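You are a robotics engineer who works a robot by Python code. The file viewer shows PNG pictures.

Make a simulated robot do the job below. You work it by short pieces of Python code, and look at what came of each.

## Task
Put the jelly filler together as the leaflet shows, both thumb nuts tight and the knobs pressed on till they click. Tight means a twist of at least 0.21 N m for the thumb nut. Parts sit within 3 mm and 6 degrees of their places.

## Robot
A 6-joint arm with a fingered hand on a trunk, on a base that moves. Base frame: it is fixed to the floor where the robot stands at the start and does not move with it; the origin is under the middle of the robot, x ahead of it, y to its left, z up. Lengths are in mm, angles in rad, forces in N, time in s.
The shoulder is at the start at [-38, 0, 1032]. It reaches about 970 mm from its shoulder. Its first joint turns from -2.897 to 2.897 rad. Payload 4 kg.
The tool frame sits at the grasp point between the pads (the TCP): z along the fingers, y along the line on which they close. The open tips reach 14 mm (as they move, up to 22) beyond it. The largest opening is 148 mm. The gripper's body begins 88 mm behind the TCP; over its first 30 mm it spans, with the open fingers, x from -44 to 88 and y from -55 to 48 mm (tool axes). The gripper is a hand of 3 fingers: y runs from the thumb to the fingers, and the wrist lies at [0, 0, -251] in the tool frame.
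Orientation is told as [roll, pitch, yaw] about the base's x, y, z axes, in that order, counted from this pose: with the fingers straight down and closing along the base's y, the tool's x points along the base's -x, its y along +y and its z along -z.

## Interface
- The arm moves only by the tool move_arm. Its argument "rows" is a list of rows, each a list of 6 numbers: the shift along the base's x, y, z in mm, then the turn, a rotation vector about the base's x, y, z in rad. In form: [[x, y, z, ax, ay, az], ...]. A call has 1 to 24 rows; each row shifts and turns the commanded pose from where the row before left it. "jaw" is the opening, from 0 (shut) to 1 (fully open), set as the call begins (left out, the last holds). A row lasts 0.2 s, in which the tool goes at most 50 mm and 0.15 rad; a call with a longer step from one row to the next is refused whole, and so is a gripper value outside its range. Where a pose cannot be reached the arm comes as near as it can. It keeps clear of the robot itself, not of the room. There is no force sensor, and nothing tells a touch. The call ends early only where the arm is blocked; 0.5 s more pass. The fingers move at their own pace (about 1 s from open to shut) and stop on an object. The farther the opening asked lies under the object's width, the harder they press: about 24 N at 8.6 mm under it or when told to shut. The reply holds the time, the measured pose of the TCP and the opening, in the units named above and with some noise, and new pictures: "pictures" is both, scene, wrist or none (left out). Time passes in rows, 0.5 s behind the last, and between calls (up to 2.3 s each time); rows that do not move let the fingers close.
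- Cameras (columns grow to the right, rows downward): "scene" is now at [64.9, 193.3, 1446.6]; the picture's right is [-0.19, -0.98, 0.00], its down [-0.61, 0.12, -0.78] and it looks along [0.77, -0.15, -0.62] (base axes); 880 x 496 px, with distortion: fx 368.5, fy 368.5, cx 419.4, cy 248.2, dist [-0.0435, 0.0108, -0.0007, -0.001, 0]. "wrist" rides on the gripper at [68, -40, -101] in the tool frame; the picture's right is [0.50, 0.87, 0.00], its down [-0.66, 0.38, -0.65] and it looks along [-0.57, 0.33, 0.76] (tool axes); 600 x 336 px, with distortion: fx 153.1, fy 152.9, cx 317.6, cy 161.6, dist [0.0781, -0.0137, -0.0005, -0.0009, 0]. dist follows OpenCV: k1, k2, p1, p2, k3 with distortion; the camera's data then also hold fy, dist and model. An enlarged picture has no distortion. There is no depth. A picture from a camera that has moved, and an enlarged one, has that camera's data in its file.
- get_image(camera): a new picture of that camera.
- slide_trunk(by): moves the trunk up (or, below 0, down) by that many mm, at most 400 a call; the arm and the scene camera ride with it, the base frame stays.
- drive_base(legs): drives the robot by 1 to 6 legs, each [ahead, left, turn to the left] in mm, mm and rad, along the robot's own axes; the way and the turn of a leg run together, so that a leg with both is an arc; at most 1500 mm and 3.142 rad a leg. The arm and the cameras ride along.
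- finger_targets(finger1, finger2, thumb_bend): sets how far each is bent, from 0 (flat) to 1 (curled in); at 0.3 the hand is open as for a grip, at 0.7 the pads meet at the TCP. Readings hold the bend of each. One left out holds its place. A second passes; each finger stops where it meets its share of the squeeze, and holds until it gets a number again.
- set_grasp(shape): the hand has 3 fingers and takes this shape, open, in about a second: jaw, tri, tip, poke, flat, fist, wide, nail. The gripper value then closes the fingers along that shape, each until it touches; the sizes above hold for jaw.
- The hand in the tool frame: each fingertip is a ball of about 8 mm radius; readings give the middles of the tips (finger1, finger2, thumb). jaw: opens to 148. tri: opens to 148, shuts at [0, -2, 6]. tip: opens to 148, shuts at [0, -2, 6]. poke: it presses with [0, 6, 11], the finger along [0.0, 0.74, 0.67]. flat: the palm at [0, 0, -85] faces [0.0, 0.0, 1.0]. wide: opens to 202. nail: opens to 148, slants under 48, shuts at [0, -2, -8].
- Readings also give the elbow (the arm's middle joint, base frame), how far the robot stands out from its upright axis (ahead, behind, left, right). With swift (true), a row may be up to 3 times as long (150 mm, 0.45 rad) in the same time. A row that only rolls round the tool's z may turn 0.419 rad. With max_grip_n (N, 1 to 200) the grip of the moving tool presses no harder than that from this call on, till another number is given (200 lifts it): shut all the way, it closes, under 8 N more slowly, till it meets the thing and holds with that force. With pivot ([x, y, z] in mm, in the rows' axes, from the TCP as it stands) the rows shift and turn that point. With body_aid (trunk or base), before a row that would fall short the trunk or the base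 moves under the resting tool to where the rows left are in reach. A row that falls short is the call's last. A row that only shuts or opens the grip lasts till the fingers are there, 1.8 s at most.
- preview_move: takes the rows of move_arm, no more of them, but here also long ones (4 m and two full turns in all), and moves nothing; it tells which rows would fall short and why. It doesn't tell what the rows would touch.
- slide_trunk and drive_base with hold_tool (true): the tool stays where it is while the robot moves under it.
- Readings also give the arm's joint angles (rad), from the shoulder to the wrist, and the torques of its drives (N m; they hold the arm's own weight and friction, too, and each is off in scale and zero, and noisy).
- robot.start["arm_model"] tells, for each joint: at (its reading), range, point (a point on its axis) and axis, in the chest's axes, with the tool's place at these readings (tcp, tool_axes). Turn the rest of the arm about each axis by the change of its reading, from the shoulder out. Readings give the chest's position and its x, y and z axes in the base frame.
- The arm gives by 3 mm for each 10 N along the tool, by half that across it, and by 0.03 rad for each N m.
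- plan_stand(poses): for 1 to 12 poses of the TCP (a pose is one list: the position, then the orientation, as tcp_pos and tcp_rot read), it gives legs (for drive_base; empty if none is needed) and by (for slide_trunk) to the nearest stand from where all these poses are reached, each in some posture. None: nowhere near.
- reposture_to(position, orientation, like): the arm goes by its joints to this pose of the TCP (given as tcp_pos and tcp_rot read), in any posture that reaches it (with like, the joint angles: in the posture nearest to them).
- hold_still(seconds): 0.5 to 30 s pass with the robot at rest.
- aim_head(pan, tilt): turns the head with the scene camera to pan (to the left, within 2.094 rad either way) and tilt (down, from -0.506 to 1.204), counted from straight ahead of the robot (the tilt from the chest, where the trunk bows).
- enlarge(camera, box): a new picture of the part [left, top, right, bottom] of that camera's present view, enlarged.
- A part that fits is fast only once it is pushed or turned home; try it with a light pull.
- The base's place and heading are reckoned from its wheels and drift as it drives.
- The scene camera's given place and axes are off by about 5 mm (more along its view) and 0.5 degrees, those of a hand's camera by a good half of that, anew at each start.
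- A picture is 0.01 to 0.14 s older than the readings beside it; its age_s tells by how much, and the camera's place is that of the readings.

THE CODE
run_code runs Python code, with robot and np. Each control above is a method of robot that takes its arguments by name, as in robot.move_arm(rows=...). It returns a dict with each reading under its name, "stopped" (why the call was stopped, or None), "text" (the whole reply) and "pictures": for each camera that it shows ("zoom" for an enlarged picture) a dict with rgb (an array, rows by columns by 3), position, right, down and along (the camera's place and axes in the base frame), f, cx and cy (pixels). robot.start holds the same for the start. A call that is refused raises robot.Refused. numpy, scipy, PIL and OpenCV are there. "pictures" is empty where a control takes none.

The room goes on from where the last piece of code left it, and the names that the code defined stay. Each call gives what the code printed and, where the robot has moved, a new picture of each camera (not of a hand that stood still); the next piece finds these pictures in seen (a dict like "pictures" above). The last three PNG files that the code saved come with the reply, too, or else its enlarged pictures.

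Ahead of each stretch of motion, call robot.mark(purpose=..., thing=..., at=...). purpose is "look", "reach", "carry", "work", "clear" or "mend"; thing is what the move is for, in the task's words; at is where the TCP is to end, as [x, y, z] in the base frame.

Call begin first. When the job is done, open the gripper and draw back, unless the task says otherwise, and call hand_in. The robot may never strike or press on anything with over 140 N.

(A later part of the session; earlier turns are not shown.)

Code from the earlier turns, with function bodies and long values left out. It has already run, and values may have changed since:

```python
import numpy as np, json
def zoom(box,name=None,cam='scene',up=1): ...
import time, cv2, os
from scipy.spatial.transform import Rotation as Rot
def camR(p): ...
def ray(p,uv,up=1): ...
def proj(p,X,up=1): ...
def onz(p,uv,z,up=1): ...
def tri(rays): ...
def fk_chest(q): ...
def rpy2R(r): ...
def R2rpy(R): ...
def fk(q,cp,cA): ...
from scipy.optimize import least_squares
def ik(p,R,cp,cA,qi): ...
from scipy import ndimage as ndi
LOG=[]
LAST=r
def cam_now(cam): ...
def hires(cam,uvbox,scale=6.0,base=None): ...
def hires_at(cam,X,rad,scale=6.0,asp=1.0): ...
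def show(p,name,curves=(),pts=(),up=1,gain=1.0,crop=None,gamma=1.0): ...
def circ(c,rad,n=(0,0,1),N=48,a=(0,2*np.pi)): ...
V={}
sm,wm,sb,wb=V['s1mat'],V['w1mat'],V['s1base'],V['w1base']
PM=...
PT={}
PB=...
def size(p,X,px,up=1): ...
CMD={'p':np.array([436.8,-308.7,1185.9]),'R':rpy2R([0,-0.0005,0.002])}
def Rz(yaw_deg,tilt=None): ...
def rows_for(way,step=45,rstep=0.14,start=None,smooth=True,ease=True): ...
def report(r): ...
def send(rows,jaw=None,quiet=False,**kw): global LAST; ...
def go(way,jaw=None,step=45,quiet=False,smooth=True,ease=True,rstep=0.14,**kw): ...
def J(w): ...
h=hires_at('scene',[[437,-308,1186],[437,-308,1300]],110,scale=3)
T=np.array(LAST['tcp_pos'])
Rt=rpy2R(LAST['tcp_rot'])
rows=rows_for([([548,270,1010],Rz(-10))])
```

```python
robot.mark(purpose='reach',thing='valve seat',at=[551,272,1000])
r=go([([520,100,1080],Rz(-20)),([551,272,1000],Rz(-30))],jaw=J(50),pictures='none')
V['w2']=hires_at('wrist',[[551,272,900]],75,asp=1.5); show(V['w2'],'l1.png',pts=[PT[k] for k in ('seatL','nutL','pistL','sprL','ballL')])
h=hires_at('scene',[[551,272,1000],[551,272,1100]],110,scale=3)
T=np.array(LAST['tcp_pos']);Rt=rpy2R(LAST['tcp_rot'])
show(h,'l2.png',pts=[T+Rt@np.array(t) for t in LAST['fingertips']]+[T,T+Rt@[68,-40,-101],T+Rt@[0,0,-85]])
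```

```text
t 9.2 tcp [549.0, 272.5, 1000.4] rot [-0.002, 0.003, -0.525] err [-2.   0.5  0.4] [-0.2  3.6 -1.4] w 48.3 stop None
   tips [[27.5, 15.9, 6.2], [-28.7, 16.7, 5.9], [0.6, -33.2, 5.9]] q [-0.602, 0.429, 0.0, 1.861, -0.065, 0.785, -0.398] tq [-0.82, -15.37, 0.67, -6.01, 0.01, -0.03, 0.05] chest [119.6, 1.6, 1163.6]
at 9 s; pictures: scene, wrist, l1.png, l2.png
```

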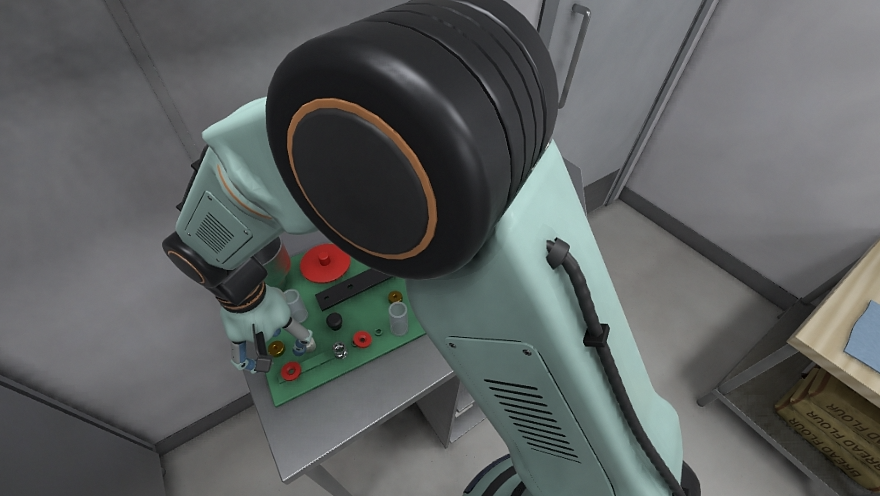

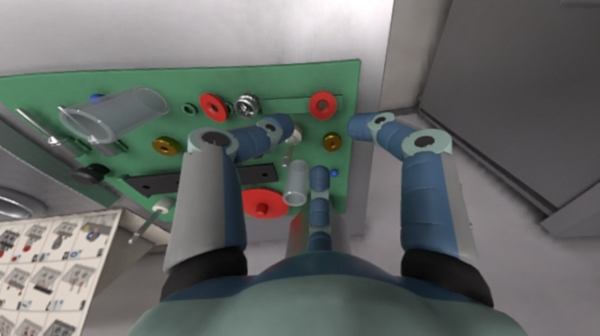

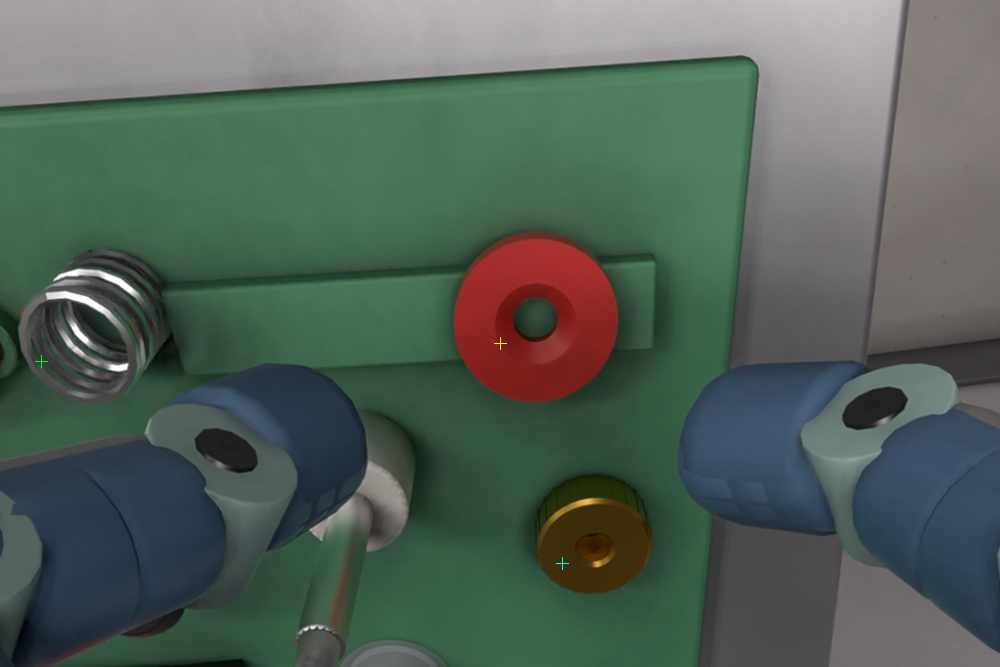

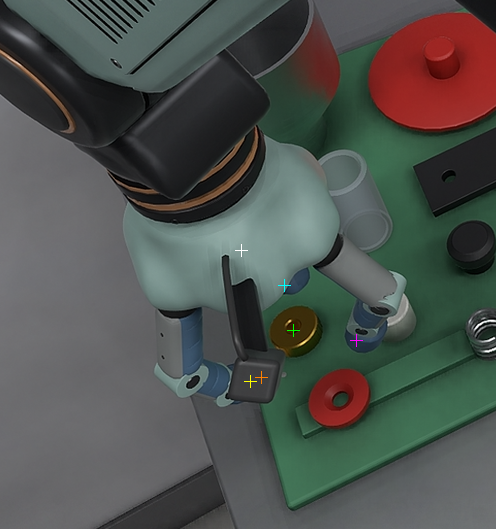

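```python
V['w2full']=hires('wrist',[40,50,460,260],4.5); V['w2full'].update({k:V['w2'][k] for k in ('tcp','rot','t','tips','q')})
show(V['w2full'],'l1.png')
for k in ('w1base','w2'):
    p=V[k]; Rt=rpy2R(p['rot']); print(k,Rt.T@(p['position']-p['tcp']), np.round(Rt.T@camR(p),4).tolist())
p=robot.start['pictures']['wrist']; Rt=rpy2R(robot.start['tcp_rot']); print(Rt.T@(p['position']-robot.start['tcp_pos']), np.round(Rt.T@camR(p),4).tolist())
s=cam_now('scene'); print(s['position'],s['along']*100, sm['position'],sm['along']*100)
```

```text
w1base [  69.18  -38.96 -102.17] [[0.4992, -0.6559, -0.5662], [0.8665, 0.3781, 0.3261], [0.0002, -0.6533, 0.7571]]
w2 [  67.97  -38.82 -103.02] [[0.5002, -0.6563, -0.5649], [0.8659, 0.3774, 0.3282], [-0.0022, -0.6533, 0.7571]]
[  68.8   -38.4  -102.87] [[0.4988, -0.6575, -0.5647], [0.8667, 0.3773, 0.3263], [-0.0015, -0.6522, 0.758]]
[ 202.8  177.2 1559.6] [ 59.39 -28.5  -75.24] [ 202.9  177.2 1559.5] [ 59.39 -28.5  -75.24]
at 9 s; pictures: l1.png
```

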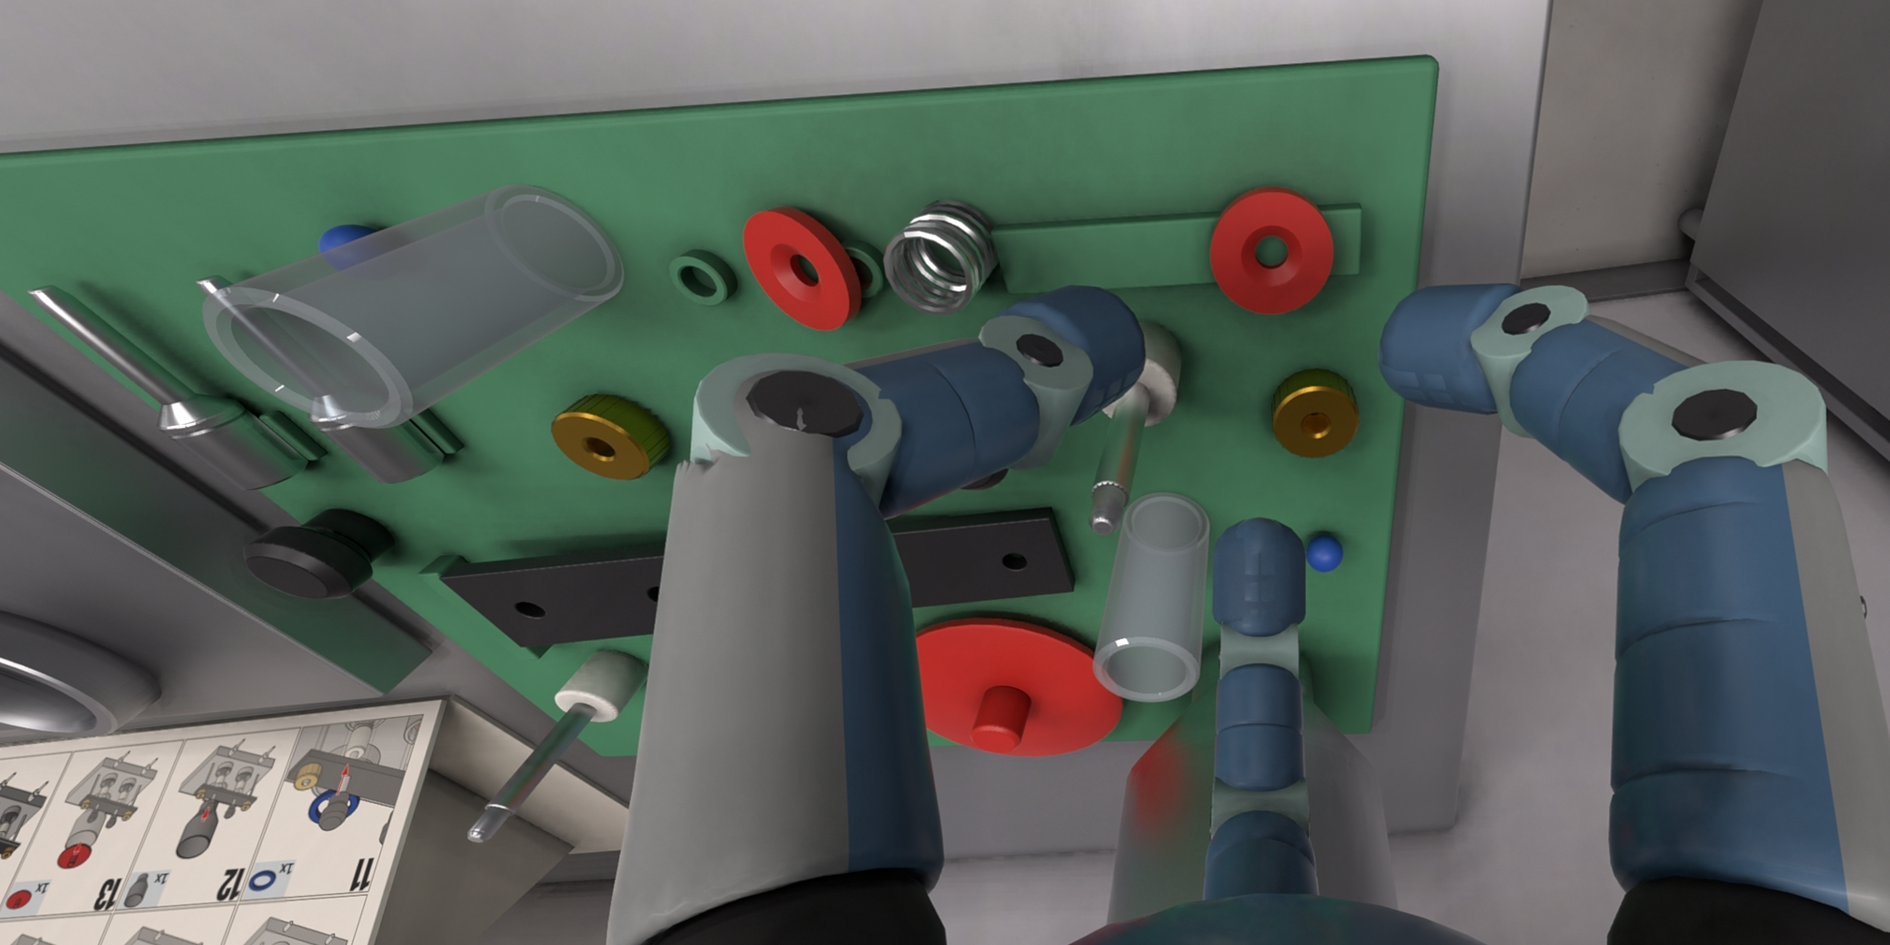

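```python
OBS=[]  # (view, name, uv, sigma_px)
def addobs(view,name,uv,up=1,sig=1.5):
    uv=(np.array(uv,float)+0.5)/up-0.5
    for i,o in enumerate(OBS):
        if o[0]==view and o[1]==name: OBS.pop(i); break
    OBS.append((view,name,uv,sig))
for k,(a,b) in PM.items():
    if k in('tubeLtop','matBR','pistRsh'): addobs('s1mat',k,a); continue
    addobs('s1mat',k,a); addobs('w1mat',k,b,2)
for k,(a,b) in PB.items():
    if k=='FLbot': continue
    addobs('s1base',k,a); addobs('w1base',k,b,1.5)
for k,uv in dict(seatL=(458,991),nutL=(366,849),pistL=(508,712),sprL=(750,850),ballL=(307,696),ring=(988,749)).items(): addobs('s1mat',k,uv)
for k,uv in dict(seatL=(1272,254),nutL=(1316,424),pistL=(1102,524),sprL=(930,268),ballL=(1325,553),seatR=(797,273),nutRtop=(600,449),tubeRtop=(307,349),tubeRbot=(554,243),tubeLtop=(1147,669),tubeLbot=(1167,522),h1=(1014,562),h4=(529,609),brBL=(1072,591),brFL=(1052,518),brFR=(439,578),brBR=(524,649),lidtop=(994,737),pistRtop=(477,836),nozBtip=(38,291),nozAtip=(207,282),ring=(698,281),knobRtop=(292,577)).items(): addobs('w2full',k,uv)
PT['ring']=onz(sm,(988,749),899)
CAL={'wrist':np.zeros(6),'scene':np.zeros(6)}   # rotvec (mrad), shift (mm) in camera axes
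VERR={}
def cor(p,cal=None,ve=None):
    c=(cal or CAL)[p['cam']]; R=camR(p); R2=R@Rot.from_rotvec(c[:3]*1e-3).as_matrix()
    pos=p['position']+R@c[3:6]
    if ve is not None:
        pos=pos+ve[3:]; R2=Rot.from_rotvec(ve[:3]*1e-3).as_matrix()@R2
    q=dict(p); q.update(position=pos,right=R2[:,0],down=R2[:,1],along=R2[:,2]); return q
def BA(fix={},extra=None,verbose=True,vsig=(0.5,0.15),skip=()):
    from scipy.sparse import lil_matrix
    obs=[o for o in OBS if o[0] not in skip]
    names=[n for n in dict.fromkeys(o[1] for o in obs) if sum(o[1]==n for o in obs)>=2]
    obs=[o for o in obs if o[1] in names]
    keys=list(dict.fromkeys((V[o[0]]['cam'],V[o[0]]['t']) for o in obs))
    views=list(dict.fromkeys(o[0] for o in obs))
    ni={n:i for i,n in enumerate(names)}
    byv={v:([ni[o[1]] for o in obs if o[0]==v],np.array([o[2] for o in obs if o[0]==v]),np.array([o[3] for o in obs if o[0]==v])) for v in views}
    nk=len(keys); off=12+6*nk
    def unpack(x): return {'wrist':x[:6],'scene':x[6:12]},{k:x[12+6*i:18+6*i] for i,k in enumerate(keys)},x[off:].reshape(-1,3)
    def f(x):
        cal,ve,P=unpack(x); res=[]
        for v in views:
            ii,uv,sg=byv[v]; res.append(((proj(cor(V[v],cal,ve[(V[v]['cam'],V[v]['t'])]),P[ii])-uv)/sg[:,None]).ravel())
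        res.append(x[:12]/np.array([5,5,5,2.5,2.5,3,9,9,9,5,5,8]))
        res.append(x[12:off]/np.tile([vsig[0]]*3+[vsig[1]]*3,nk))
        if extra: res.append(np.array(extra({n:P[i] for n,i in ni.items()},cal)))
        return np.concatenate(res)
    x0=np.r_[CAL['wrist'],CAL['scene'],np.zeros(6*nk),np.array([PT[n] for n in names]).ravel()]
    s=least_squares(f,x0,loss='soft_l1',f_scale=1.5,max_nfev=30)
    cal,ve,P=unpack(s.x); CAL.update({k:v.copy() for k,v in cal.items()}); VERR.update(ve)
    for n in names: PT[n]=P[ni[n]].copy()
    cov=np.linalg.inv(s.jac.T@s.jac); sd=np.sqrt(np.diag(cov))
    print('wrist',CAL['wrist'],'sd',sd[:6]); print('scene',CAL['scene'],'sd',sd[6:12])
    for v in views:
        ii,uv,sg=byv[v]; k=(V[v]['cam'],V[v]['t']); e=proj(cor(V[v],cal,ve[k]),P[ii])-uv; en=np.linalg.norm(e,axis=1)
        if verbose: print(v,'rms',en.mean().round(2),'ve',ve[k],[(names[i],e[j].round(1).tolist()) for j,i in enumerate(ii) if en[j]>2.5*sg[j]])
    return {n:sd[off+3*i:off+3*i+3] for n,i in ni.items()}
for k in V:
    V[k].setdefault('t',5.7)
sd=BA()
for n in sd: print(n,PT[n],sd[n])
```

```text
wrist [ 0.15  1.65 -1.1   0.75  1.17  1.84] sd [2.8  2.38 2.54 2.21 2.43 3.05]
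scene [ -1.4  -10.05  -3.92   1.98   1.73  -7.25] sd [4.02 3.43 2.01 3.41 3.2  3.86]
s1mat rms 0.75 ve [ 0.01 -0.    0.03 -0.   -0.    0.  ] []
w1mat rms 0.85 ve [ 0.05 -0.02  0.   -0.01  0.    0.  ] []
s1base rms 0.57 ve [ 0.01 -0.    0.03 -0.   -0.    0.  ] []
w1base rms 0.66 ve [ 0.05 -0.02  0.   -0.01  0.    0.  ] []
w2full rms 1.05 ve [-0.02  0.04  0.02  0.01 -0.   -0.  ] [('tubeRtop', [0.1, 8.6])]
ballR [550.85   7.94 896.29] [2.57 2.18 3.13]
nutRtop [619.86  41.09 902.02] [2.4  2.08 3.1 ]
tubeRtop [550.02  60.63 962.6 ] [2.51 2.19 3.  ]
tubeRbot [550.69  60.57 889.58] [2.53 2.19 3.06]
knobRtop [ 671.62 -101.68  915.51] [2.28 2.03 3.2 ]
knobLtop [613.98 176.05 914.12] [2.53 2.09 3.3 ]
nozAtip [559.29 -44.91 898.06] [2.49 2.18 3.04]
nozBtip [562.3  -99.57 898.16] [2.48 2.17 3.07]
h1 [681.04 175.35 898.65] [2.45 2.   3.26]
h2 [684.84 120.84 902.46] [2.47 2.01 3.37]
h3 [690.31  31.14 909.67] [2.41 2.   3.34]
h4 [692.94 -23.84 914.51] [2.27 2.   3.19]
brBL [700.77 196.36 896.78] [2.49 1.99 3.33]
brFL [659.4  193.85 895.37] [2.54 2.06 3.33]
brFR [672.36 -44.53 915.82] [2.29 2.02 3.17]
brBR [716.27 -41.64 915.42] [2.24 1.98 3.24]
gasket [794.57  51.97 899.15] [2.45 1.91 3.57]
lidtop [777.8  150.66 923.07] [2.37 1.88 3.31]
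pistRtop [765.12 -46.34 975.29] [2.13 1.87 3.25]
tubeLtop [666.65 239.84 963.4 ] [2.9  1.98 3.35]
tubeLbot [667.5  239.97 889.69] [2.55 2.04 3.37]
seatR [555.75 137.91 899.66] [2.53 2.17 3.1 ]
FLtop [ 566.63 -174.54  908.83] [2.58 2.14 3.22]
FRtop [ 599.97 -419.41  911.07] [2.94 2.   4.03]
sockL [ 621.44 -247.26  925.14] [2.57 2.04 3.39]
sockR [ 633.81 -336.7   925.35] [2.71 1.98 3.65]
sockH [ 732.   -277.36  925.42] [2.57 1.93 3.66]
rodL [ 613.7  -191.91 1014.6 ] [2.39 2.01 3.16]
rodR [ 641.44 -390.45 1014.5 ] [2.74 1.9  3.63]
rodLb [ 612.98 -191.73  910.58] [2.54 2.08 3.31]
rodRb [ 640.72 -390.51  910.84] [2.86 1.96 3.91]
seatL [550.37 281.21 899.28] [3.12 2.23 5.06]
nutL [606.3  297.07 906.07] [ 6.83  2.55 10.23]
pistL [588.94 237.47 976.17] [2.92 2.06 3.48]
sprL [548.28 185.66 915.3 ] [2.63 2.17 3.32]
ballL [675.62 305.83 899.19] [4.28 2.2  5.02]
ring [560.4  102.91 895.12] [2.54 2.18 3.16]
at 9 s; pictures: none, as the robot has not moved
```

```python
robot.mark(purpose='reach',thing='valve seat',at=[551,281,926])
r=go([([551.5,281,965],Rz(-31)),([551.5,281,926],Rz(-32))],jaw=J(46),step=25,pictures='none')
def wide(name,box=(40,50,600,260),scale=4.0):
    p=hires('wrist',list(box),scale); p.update(tcp=np.array(LAST['tcp_pos']),rot=np.array(LAST['tcp_rot']),t=LAST['time_s'],tips=np.array(LAST['fingertips']),q=np.array(LAST['joint angles'])); V[name]=p; return p
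p=wide('w3',(60,50,460,260),4.5)
show(cor(p),'l1.png',pts=[PT[k] for k in ('seatL','nutL','pistL','sprL','ballL','seatR','ring','tubeLtop','tubeLbot','tubeRtop','tubeRbot','nutRtop','h1','h2','ballR')])
```

```text
t 10.7 tcp [550.4, 280.3, 925.5] rot [-0.004, -0.002, -0.561] err [-1.1 -0.7 -0.5] [-4.5  0.4 -2.5] w 44.7 stop None
   tips [[26.6, 14.2, 6.3], [-26.0, 14.9, 5.9], [-0.1, -30.8, 6.1]] q [-0.611, 0.578, 0.0, 1.871, -0.091, 0.625, -0.326] tq [-1.33, -16.29, 0.59, -5.05, -0.07, -0.08, 0.08] chest [119.6, 1.5, 1163.6]
at 11 s; pictures: scene, wrist, l1.png
```

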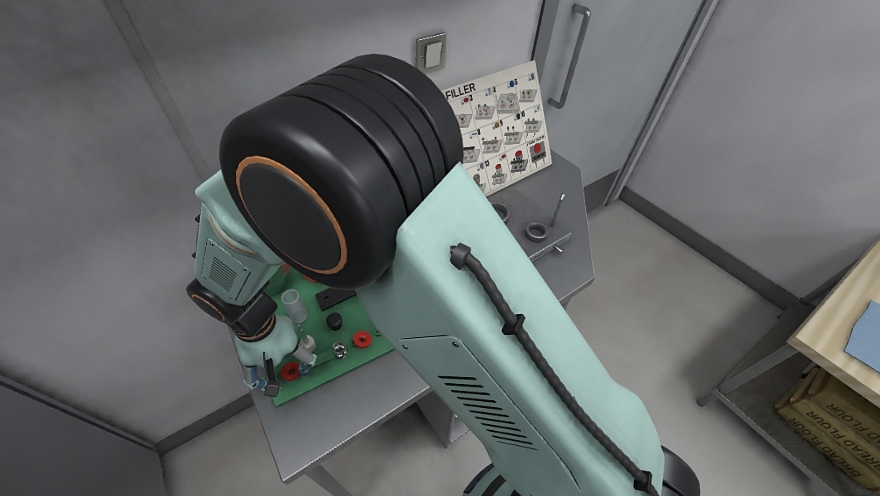

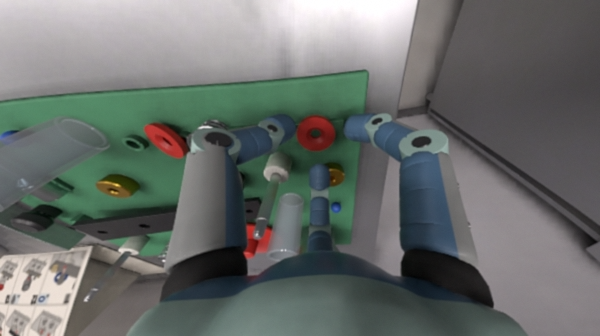

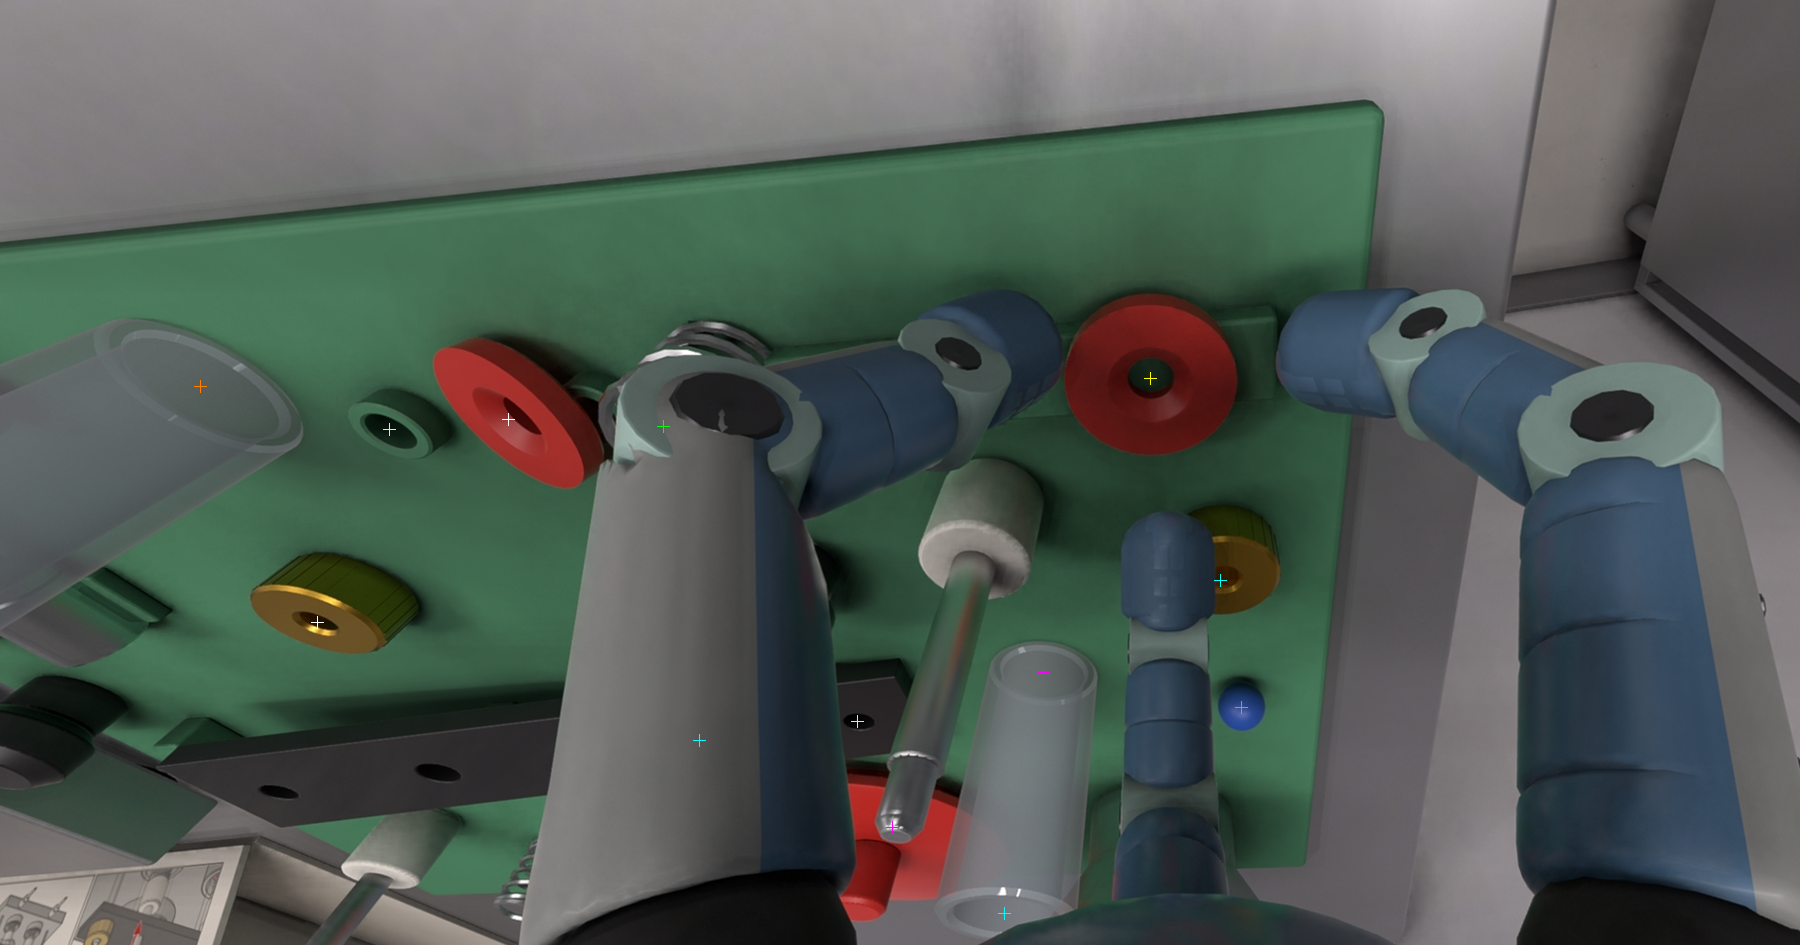

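```python
def edge_pts(p,X,closed=True,srch=6,sign=0,feat=None,sig=1.0,nrm=None,minmag=0):
    """X: 3D curve samples; returns edge pixel positions, normals, strengths"""
    uv=proj(p,X)
    if nrm is None:
        tg=np.gradient(uv,axis=0); tg/=np.linalg.norm(tg,axis=1)[:,None]+1e-9; nr=np.c_[tg[:,1],-tg[:,0]]
        if closed:
            flip=np.sign(np.sum((uv-uv.mean(0))*nr)); nr*=flip
    else: nr=nrm
    key=('_f',feat if isinstance(feat,(str,type(None))) else tuple(feat),sig)
    im=p['rgb'].astype(np.float32)
    if feat is not None: im=(im@np.array(feat,np.float32))[...,None]
    im=cv2.GaussianBlur(im,(0,0),sig); im=im.reshape(im.shape[0],im.shape[1],-1)
    s=np.arange(-srch-1,srch+1.01,0.25)
    P=uv[:,None,:]+nr[:,None,:]*s[None,:,None]
    val=np.stack([ndi.map_coordinates(im[...,c],[P[...,1],P[...,0]],order=1,mode='nearest') for c in range(im.shape[2])],-1)
    g=(val[:,4:]-val[:,:-4]); sc=s[2:-2]
    mag=np.linalg.norm(g,axis=2) if sign==0 else sign*g.sum(2)
    mag=ndi.gaussian_filter1d(mag,1.5,axis=1)
    j=np.clip(mag.argmax(1),1,len(sc)-2); i=np.arange(len(j))
    a,b,c=mag[i,j-1],mag[i,j],mag[i,j+1]; d=np.clip(0.5*(a-c)/np.minimum(a-2*b+c,-1e-6),-1,1)
    off=sc[j]+0.25*d
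    H,W=im.shape[:2]; ok=(uv[:,0]>2)&(uv[:,0]<W-3)&(uv[:,1]>2)&(uv[:,1]<H-3)&(b>minmag)&(np.abs(off)<srch)
    return uv+nr*off[:,None],nr,b*ok
def fit_curves(ps,model,x0,srch=(8,4,2.5),sign=0,feat=None,prior=None,sig=1.0,minmag=1.5,fs=0.5,verbose=True):
    """model(x,p)-> list of (X samples[,opts])"""
    if isinstance(ps,dict): ps=[ps]
    x=np.array(x0,float)
    for sr in srch:
        E=[]
        for p in ps:
            for c in model(x,p):
                X,o=(c if isinstance(c,tuple) else (c,{}))
                E.append(edge_pts(p,X,srch=o.get('k',1)*sr,sign=o.get('sign',sign),feat=o.get('feat',feat),sig=sig,minmag=minmag,closed=o.get('closed',True)))
        def f(x):
            res=[];k=0
            for p in ps:
                for c in model(x,p):
                    X=c[0] if isinstance(c,tuple) else c
                    e,nr,m=E[k];k+=1
                    res.append(np.sum((proj(p,X)-e)*nr,1)*(m>0))
            if prior is not None: res.append(np.atleast_1d(prior(x)))
            return np.concatenate(res)
        s=least_squares(f,x,loss='cauchy',f_scale=max(fs,sr/6)); x=s.x
    ok=np.concatenate([e[2]>0 for e in E]); rs=np.abs(s.fun[:len(ok)][ok])
    if verbose: print('  fit',x,'n',ok.sum(),'/',len(ok),'med',np.median(rs).round(2),'inl',(rs<1).mean().round(2))
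    return x
RED=(1,-0.7,-0.3); BLUE=(-0.5,-0.5,1)
def sph(p,c,rad,N=48):
    d=np.array(c)-p['position'];L=np.linalg.norm(d)
    return circ(np.array(c)-d/L*rad**2/L,rad*np.sqrt(1-rad**2/L**2),d,N)
def arc_to(p,c,rad,far=True,span=150,n=(0,0,1),N=40,mid=0):
    n=np.array(n,float);n/=np.linalg.norm(n); d=np.array(c)-p['position']; d=d-n*(d@n); d/=np.linalg.norm(d)
    if not far: d=-d
    t=np.radians(mid+np.linspace(-span/2,span/2,N)); return np.array(c,float)+rad*(np.outer(np.cos(t),d)+np.outer(np.sin(t),np.cross(n,d)))
def C(name): return cor(V[name],ve=VERR.get((V[name]['cam'],V[name]['t'])))
def seat_model(x,p,n=(0,0,1)):
    n=np.array(n,float)/np.linalg.norm(n)
    return [(arc_to(p,x[:3],x[3],True,170,n),{'feat':RED,'sign':-1}),(arc_to(p,x[:3]-n*x[4],x[3],False,170,n),{'feat':RED,'sign':-1}),(arc_to(p,x[:3],x[3],False,120,n),{'k':0.4})]
x=fit_curves([C('w2'),C('w3')],seat_model,[550.4,281.2,900,17.7,5])
def tool_of(p):
    Rt=camR(p)@RCT.T; return p['position']-Rt@PCT,Rt
HE=[(rpy2R(p['rot']).T@(p['position']-p['tcp']),rpy2R(p['rot']).T@camR(p)) for p in (V['w1base'],V['w2'],V['w3'])]
p=robot.start['pictures']['wrist']; Rt=rpy2R(robot.start['tcp_rot']); HE.append((Rt.T@(p['position']-robot.start['tcp_pos']),Rt.T@camR(p)))
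PCT=np.mean([h[0] for h in HE],0); RCT=Rot.from_matrix([h[1] for h in HE]).mean().as_matrix(); print([h[0] for h in HE])
T,Rt=tool_of(V['w3']); print(T,R2rpy(Rt)*1000)
p=C('w3')
show(p,'l1.png',curves=[c[0] for c in seat_model(x,p)]+[sph(p,T+Rt@t,8) for t in V['w3']['tips']],crop=[850,230,1550,700])
```

```text
fit [549.66 280.8  903.1   17.98   4.86] n 184 / 240 med 0.19 inl 0.77
[array([  69.18,  -38.96, -102.17]), array([  67.97,  -38.82, -103.02]), array([  68.52,  -37.45, -102.89]), array([  68.8 ,  -38.4 , -102.87])]
[551.01 281.19 925.66] [  -3.34   -1.78 -560.15]
at 11 s; pictures: l1.png
```

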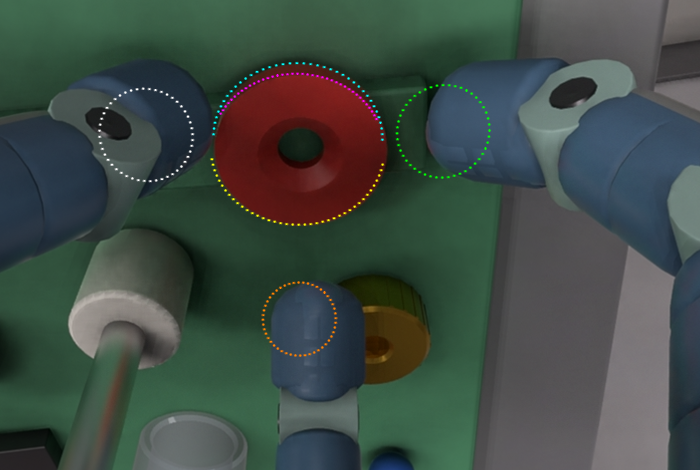

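```python
HAND=[]  # (view, tool point, axis, pixel, sigma)
e2=np.array([-0.866,0.5,0])
HAND+= [('w3',e2*30+[0,0,6],0,1168,1.5),('w3',e2*48+[0,0,-15],0,1168,1.5),('w3',e2*55+[0,0,-50],0,1171,2),('w1full',e2*82+[0,0,6],0,757,1.5)]
V['w1full'].update({k:V['w1base'][k] for k in ('tcp','rot','t','tips','q')})
def cor_tool(p,cal=None):
    q=dict(p); q.update(position=PCT.copy(),right=RCT[:,0],down=RCT[:,1],along=RCT[:,2]); return cor(q,cal)
HELD=[] # (view, uv of centre, depth, tool xy, sigma)
def extra(P,cal):
    res=[(proj(cor_tool(V[v],cal),X)[0,a]-px)/sg for v,X,a,px,sg in HAND]
    for Xc,xy,sg in HELD:
        c=cal['wrist']; X=PCT+RCT@c[3:]+RCT@Rot.from_rotvec(c[:3]*1e-3).as_matrix()@Xc
        res+=list((X[:len(xy)]-xy)/sg)
    return res
for v in ('w2','w3'):
    p=C(v); xx=fit_curves(p,seat_model,x,prior=lambda y:[(y[2]-x[2])*10]); addobs(v,'seatL',proj(p,xx[:3])[0],sig=0.5)
OBS[:]=[o for o in OBS if not(o[0]=='w2full' and o[1] in('seatL','tubeRtop'))]
p=C('s1mat'); xx=fit_curves(p,seat_model,np.r_[onz(p,(458,989),903),18,5],prior=lambda y:[(y[2]-903)*10]); addobs('s1mat','seatL',proj(p,xx[:3])[0],sig=0.5)
for k,uv in dict(pistL=(898,832),ballL=(1241,707),nutRtop=(318,623),ring=(391,429),h1=(858,721),h3=(438,772),h4=(278,791),tubeLbot=(1044,676),tubeLtop=(1005,913),brFR=(160,766),brFL=(893,677)).items(): addobs('w3',k,uv)
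sd=BA(extra=extra)
for n in ('seatL','seatR','ballL','ballR','nutRtop','tubeRbot','tubeLbot','sockL','sockR','rodL','rodR','pistL'): print(n,PT[n],sd[n])
p=C('w3')
show(p,'l1.png',curves=[circ(PT['seatL'],18)]+[sph(p,T+Rt@t,8) for t in V['w3']['tips']],crop=[850,230,1550,700])
```

```text
fit [549.65 280.77 903.1   17.99   4.87] n 115 / 120 med 0.09 inl 0.95
  fit [549.86 281.42 903.1   17.94   5.01] n 115 / 120 med 0.08 inl 0.97
  fit [549.08 281.21 903.    17.99   4.98] n 115 / 120 med 0.06 inl 0.96
wrist [ 1.15  3.98 -2.44 -3.74  1.08  2.53] sd [2.2  1.99 1.85 0.37 2.34 3.12]
scene [-2.66 -7.37 -6.39  2.09 -0.41 -3.34] sd [3.63 3.33 1.39 2.97 2.98 3.48]
s1mat rms 0.8 ve [ 0.01  0.01  0.03 -0.   -0.    0.  ] []
w1mat rms 0.74 ve [-0.01  0.17 -0.06 -0.02 -0.   -0.02] []
s1base rms 0.57 ve [ 0.01  0.01  0.03 -0.   -0.    0.  ] []
w1base rms 0.66 ve [-0.01  0.17 -0.06 -0.02 -0.   -0.02] []
w2full rms 1.05 ve [ 0.26 -0.1   0.14  0.04  0.16  0.03] [('brFL', [-4.0, 0.6])]
w2 rms 0.59 ve [ 0.26 -0.1   0.14  0.04  0.16  0.03] []
w3 rms 0.84 ve [-0.32 -0.02  0.   -0.02 -0.16 -0.01] []
seatL [549.71 277.01 902.84] [2.61 0.32 3.11]
seatR [556.33 134.3  899.38] [2.43 0.66 3.05]
ballL [676.02 301.93 898.22] [2.87 0.52 3.26]
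ballR [551.96   4.6  895.77] [2.38 0.88 3.1 ]
nutRtop [620.51  37.74 901.57] [2.26 0.79 3.01]
tubeRbot [551.44  57.11 889.22] [2.38 0.85 3.03]
tubeLbot [667.62 236.26 889.85] [2.48 0.49 3.14]
sockL [ 622.96 -250.35  924.49] [2.26 1.14 3.29]
sockR [ 635.35 -339.67  924.91] [2.37 1.23 3.51]
rodL [ 615.54 -194.89 1013.58] [2.09 1.07 3.1 ]
rodR [ 643.38 -393.36 1013.82] [2.38 1.31 3.5 ]
pistL [589.38 234.02 976.07] [2.55 0.41 3.01]
at 11 s; pictures: l1.png
```

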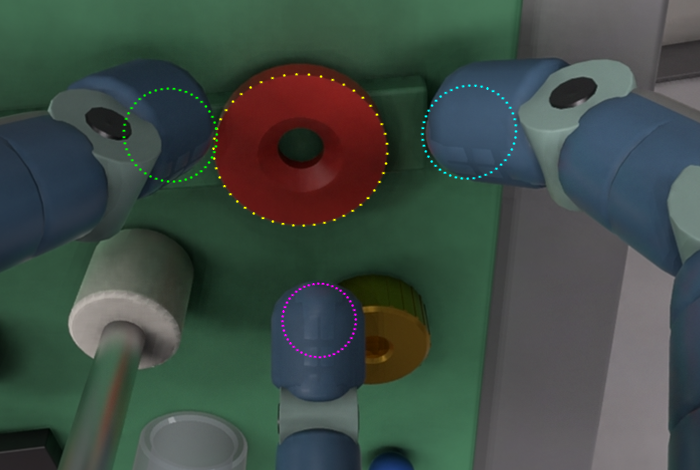

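```python
robot.mark(purpose='reach',thing='valve seat',at=[549.7,277,911.5])
r=go([([550.2,277,919],None),([550.2,277,911.8],None)],step=6,pictures='none')
def here():
    p=cam_now('wrist'); T,Rt=tool_of(p); Rr=rpy2R(LAST['tcp_rot'])
    HE.append((Rr.T@(p['position']-LAST['tcp_pos']),Rr.T@camR(p)))
    print('   cam-tool',T,'err',T-CMD['p'],np.round(Rot.from_matrix(Rt@CMD['R'].T).as_rotvec()*1000,1)); return T,Rt
T,Rt=here()
V['w4']=hires_at('wrist',[PT['seatL']],45,asp=1.4); p=C('w4')
show(p,'l1.png',curves=[circ(PT['seatL'],18)]+[sph(p,T+Rt@t,8) for t in V['w4']['tips']])
V['s4']=hires_at('scene',[PT['seatL']],50,asp=1.4); p=C('s4')
show(p,'l2.png',curves=[circ(PT['seatL'],18)]+[sph(p,T+Rt@t,8) for t in V['w4']['tips']],up=2)
```

```text
t 11.5 tcp [550.5, 277.2, 911.2] rot [-0.004, -0.002, -0.561] err [ 0.3  0.2 -0.6] [-4.5  0.4 -2.5] w 44.7 stop None
   tips [[26.6, 14.2, 6.3], [-26.0, 14.9, 5.9], [-0.1, -30.8, 6.1]] q [-0.604, 0.602, 0.0, 1.883, -0.094, 0.59, -0.328] tq [-0.44, -17.29, 0.49, -4.93, -0.15, -0.06, 0.11] chest [119.8, 1.7, 1163.6]
   cam-tool [550.44 276.67 911.26] err [ 0.24 -0.33 -0.54] [-5.6 -0.9 -0.8]
at 12 s; pictures: scene, wrist, l1.png, l2.png
```

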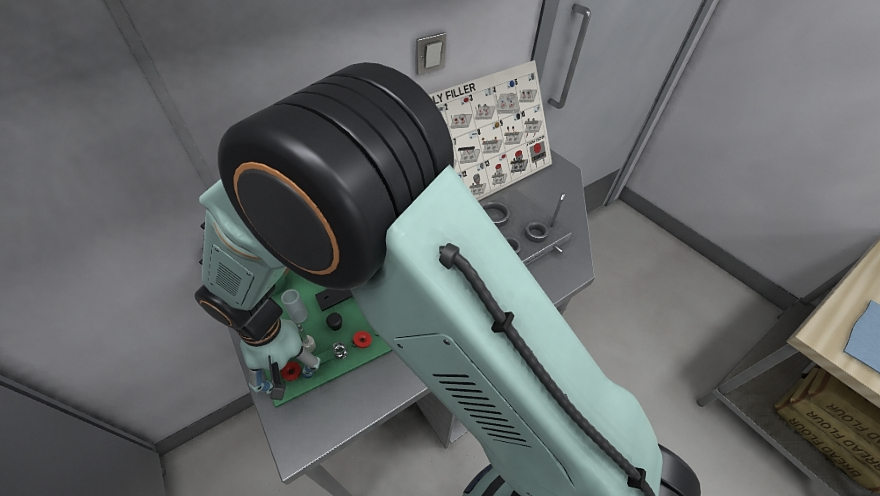

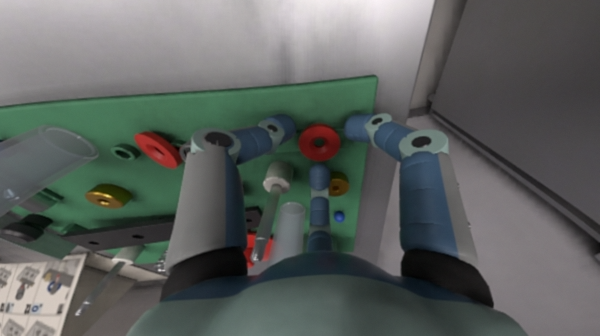

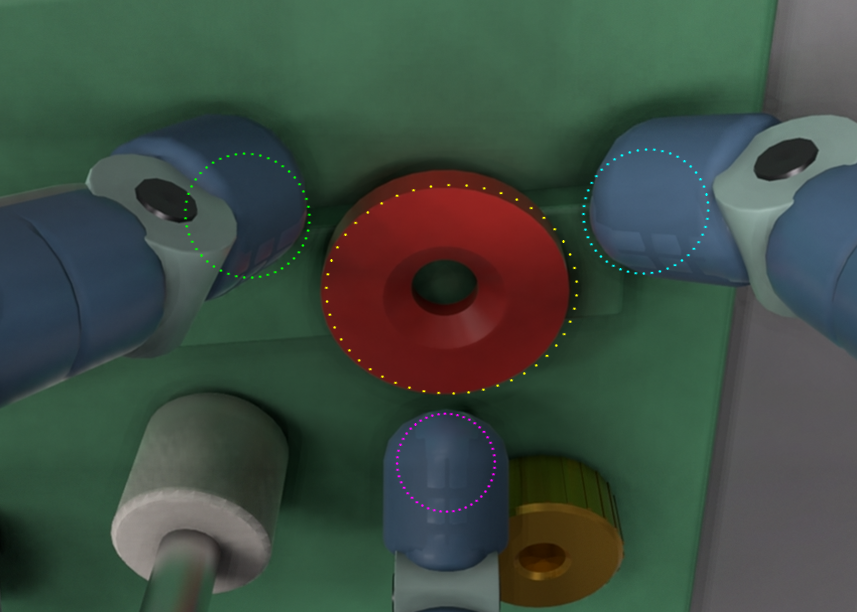

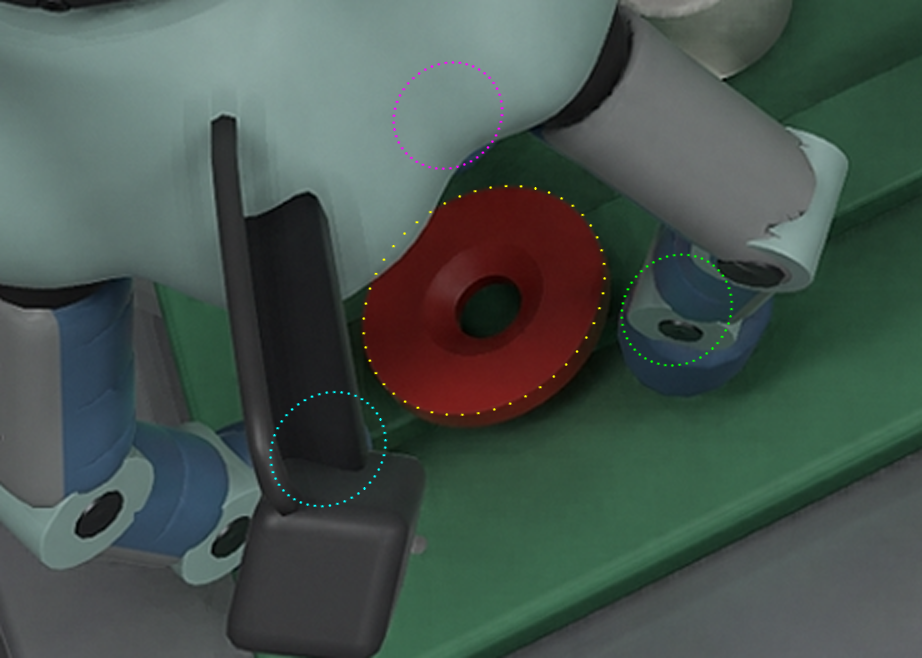

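```python
r=go([([550.2,277,909.3],None)],step=6,pictures='none'); T,Rt=here()
V['w5']=hires_at('wrist',[PT['seatL']],45,asp=1.4); p=C('w5')
show(p,'l1.png',curves=[circ(PT['seatL'],18)]+[sph(p,T+Rt@t,8) for t in V['w5']['tips']])
```

```text
t 12.1 tcp [549.8, 276.9, 910.4] rot [-0.004, -0.002, -0.561] err [-0.4 -0.1  1.1] [-4.5  0.4 -2.5] w 44.7 stop None
   tips [[26.6, 14.2, 6.3], [-26.0, 14.9, 5.9], [-0.1, -30.8, 6.1]] q [-0.604, 0.606, 0.0, 1.883, -0.094, 0.586, -0.328] tq [-0.91, -16.63, 0.5, -4.95, -0.09, -0.02, 0.09] chest [119.7, 1.6, 1163.6]
   cam-tool [548.8  276.62 909.04] err [-1.4  -0.38 -0.26] [-6.1 -0.7 -2.1]
at 12 s; pictures: scene, wrist, l1.png
```

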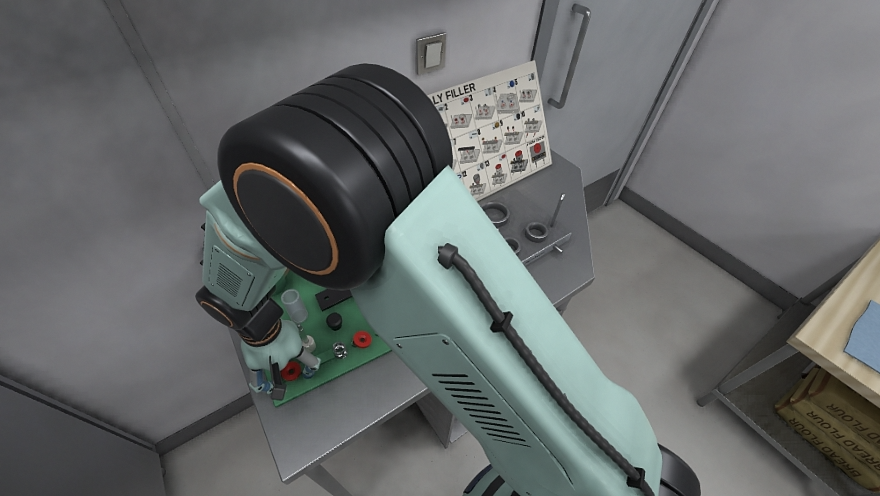

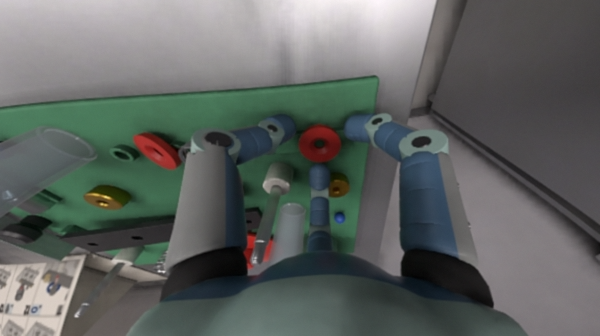

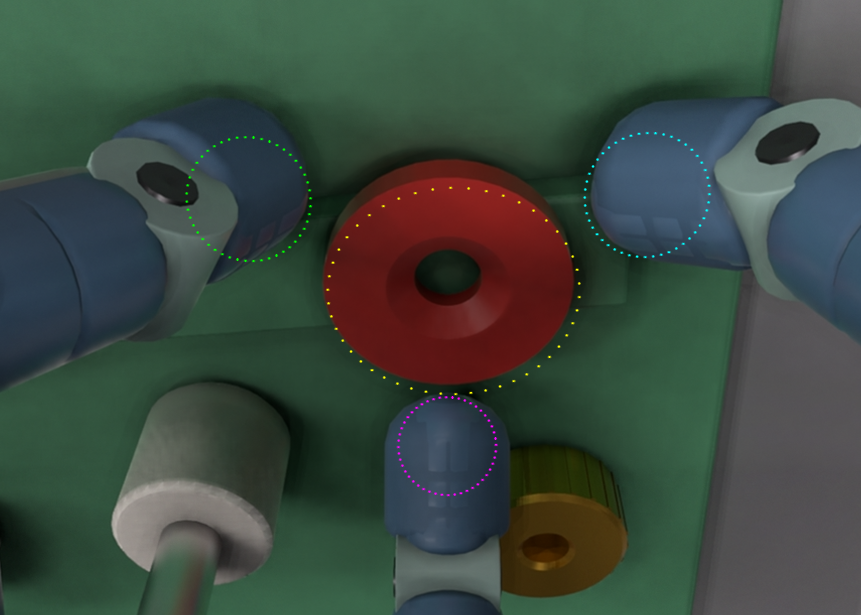

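```python
Z=[0,0,0,0,0,0]
r=send([Z],jaw=J(28),max_grip_n=8,pictures='none'); T,Rt=here()
V['w6']=hires_at('wrist',[PT['seatL']],45,asp=1.4); p=C('w6')
show(p,'l1.png',curves=[circ(PT['seatL'],18)]+[sph(p,T+Rt@t,8) for t in V['w6']['tips']])
```

```text
t 13.4 tcp [550.6, 278.3, 909.3] rot [-0.002, -0.002, -0.561] err [0.4 1.3 0. ] [-2.8 -0.6 -2.5] w 33.7 stop None
   tips [[24.4, 14.1, 5.5], [-16.9, 9.6, 2.6], [-0.4, -19.9, 3.9]] q [-0.604, 0.606, 0.0, 1.883, -0.091, 0.586, -0.33] tq [0.9, -16.54, 0.4, -4.98, -0.59, 0.18, 0.12] chest [119.5, 2.0, 1163.6]
   cam-tool [549.25 277.94 908.18] err [-0.95  0.94 -1.12] [-4.2 -0.1  0.8]
at 13 s; pictures: scene, wrist, l1.png
```

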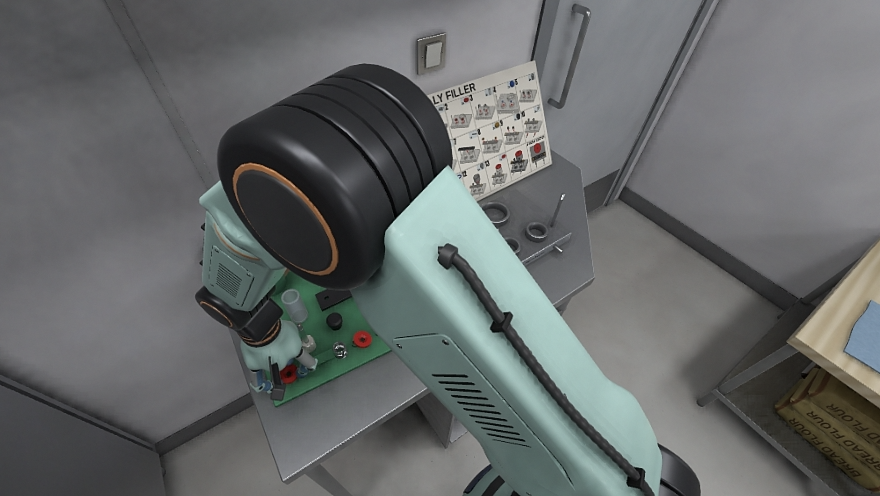

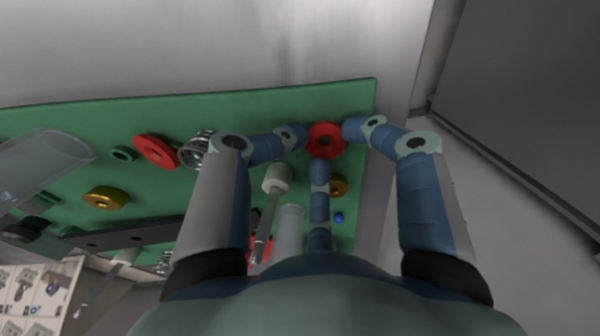

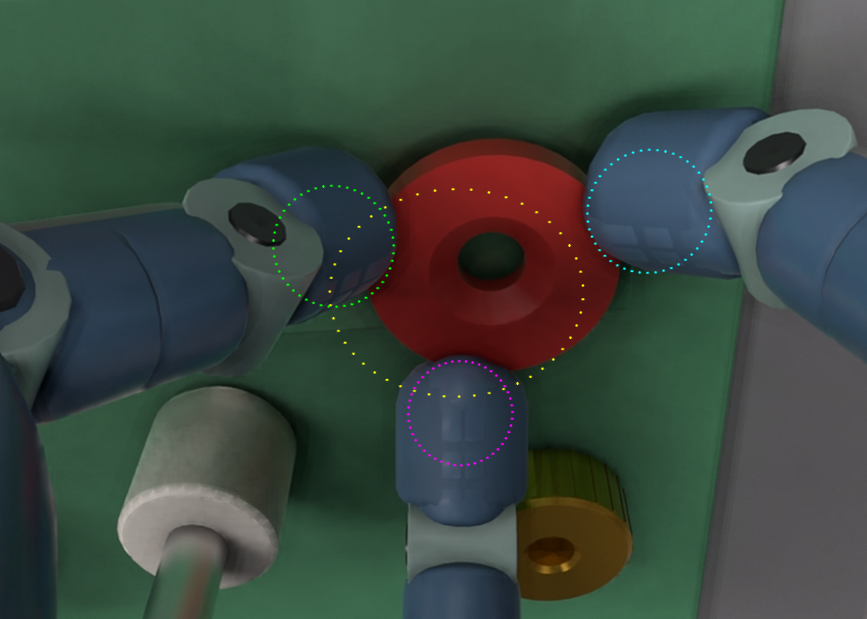

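```python
def CT(name): return cor_tool(V[name] if isinstance(name,str) else name)
def masked(p,X,tips,rad=13):
    uv=proj(p,X); ok=np.ones(len(X),bool)
    for t in tips:
        d=(np.array(t)-p['position'])@camR(p)[:,2]; ok&=np.linalg.norm(uv-proj(p,t),axis=1)>rad*p['f']/d
    return ok
up=np.array([0,0,-1.])
for v in ('w3','w4','w5'):
    p=CT(v); T,Rt=tool_of(V[v]); c0=Rt.T@(PT['seatL']-T)
    xx=fit_curves(p,lambda x,p:seat_model(x,p,up),np.r_[c0,18,5],srch=(14,6,3,2),prior=lambda y:[(y[3]-18)*100])
p=CT('w6')
def m6(x,p):
    n=np.array([x[3],x[4],-1]); n=n/np.linalg.norm(n)
    return [(arc_to(p,x[:3],18,True,30,n,mid=-45),{'feat':RED,'sign':0}),(arc_to(p,x[:3],18,True,30,n,mid=45),{'feat':RED,'sign':0}),(arc_to(p,x[:3]-n*5,18,False,80,n),{'feat':RED,'sign':-1}),(arc_to(p,x[:3],18,False,70,n),{'k':0.4}),(arc_to(p,x[:3],8.9,True,350,n),{'k':0.5})]
c0=onz(p,(495,262),8.0)
xx=fit_curves(p,m6,np.r_[c0,0,0],srch=(10,6,3,2))
show(p,'l1.png',curves=[c[0] for c in m6(xx,p)]+[sph(p,t,8) for t in V['w6']['tips']],gain=1.5,up=1.5)
for t in V['w6']['tips']: print(np.linalg.norm(t[:2]-xx[:2]),xx[2]-t[2])
V['s6']=hires_at('scene',[PT['seatL']],50,asp=1.4); p=C('s6'); show(p,'l2.png',up=2,gain=1.4)
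```

```text
fit [-1.42 -3.7  23.67 18.    5.04] n 116 / 120 med 0.14 inl 0.97
  fit [-0.4  -0.44  9.31 18.    5.06] n 115 / 120 med 0.17 inl 0.97
  fit [-0.33 -0.16  7.71 18.   -0.02] n 120 / 120 med 0.2 inl 1.0
  fit [ 5.58  2.53  8.41  0.18 -0.02] n 77 / 200 med 0.18 inl 0.9
22.091082016944373 2.912484925335761
23.570664667976374 5.812484925335761
23.21005533323664 4.512484925335761
at 13 s; pictures: l1.png, l2.png
```

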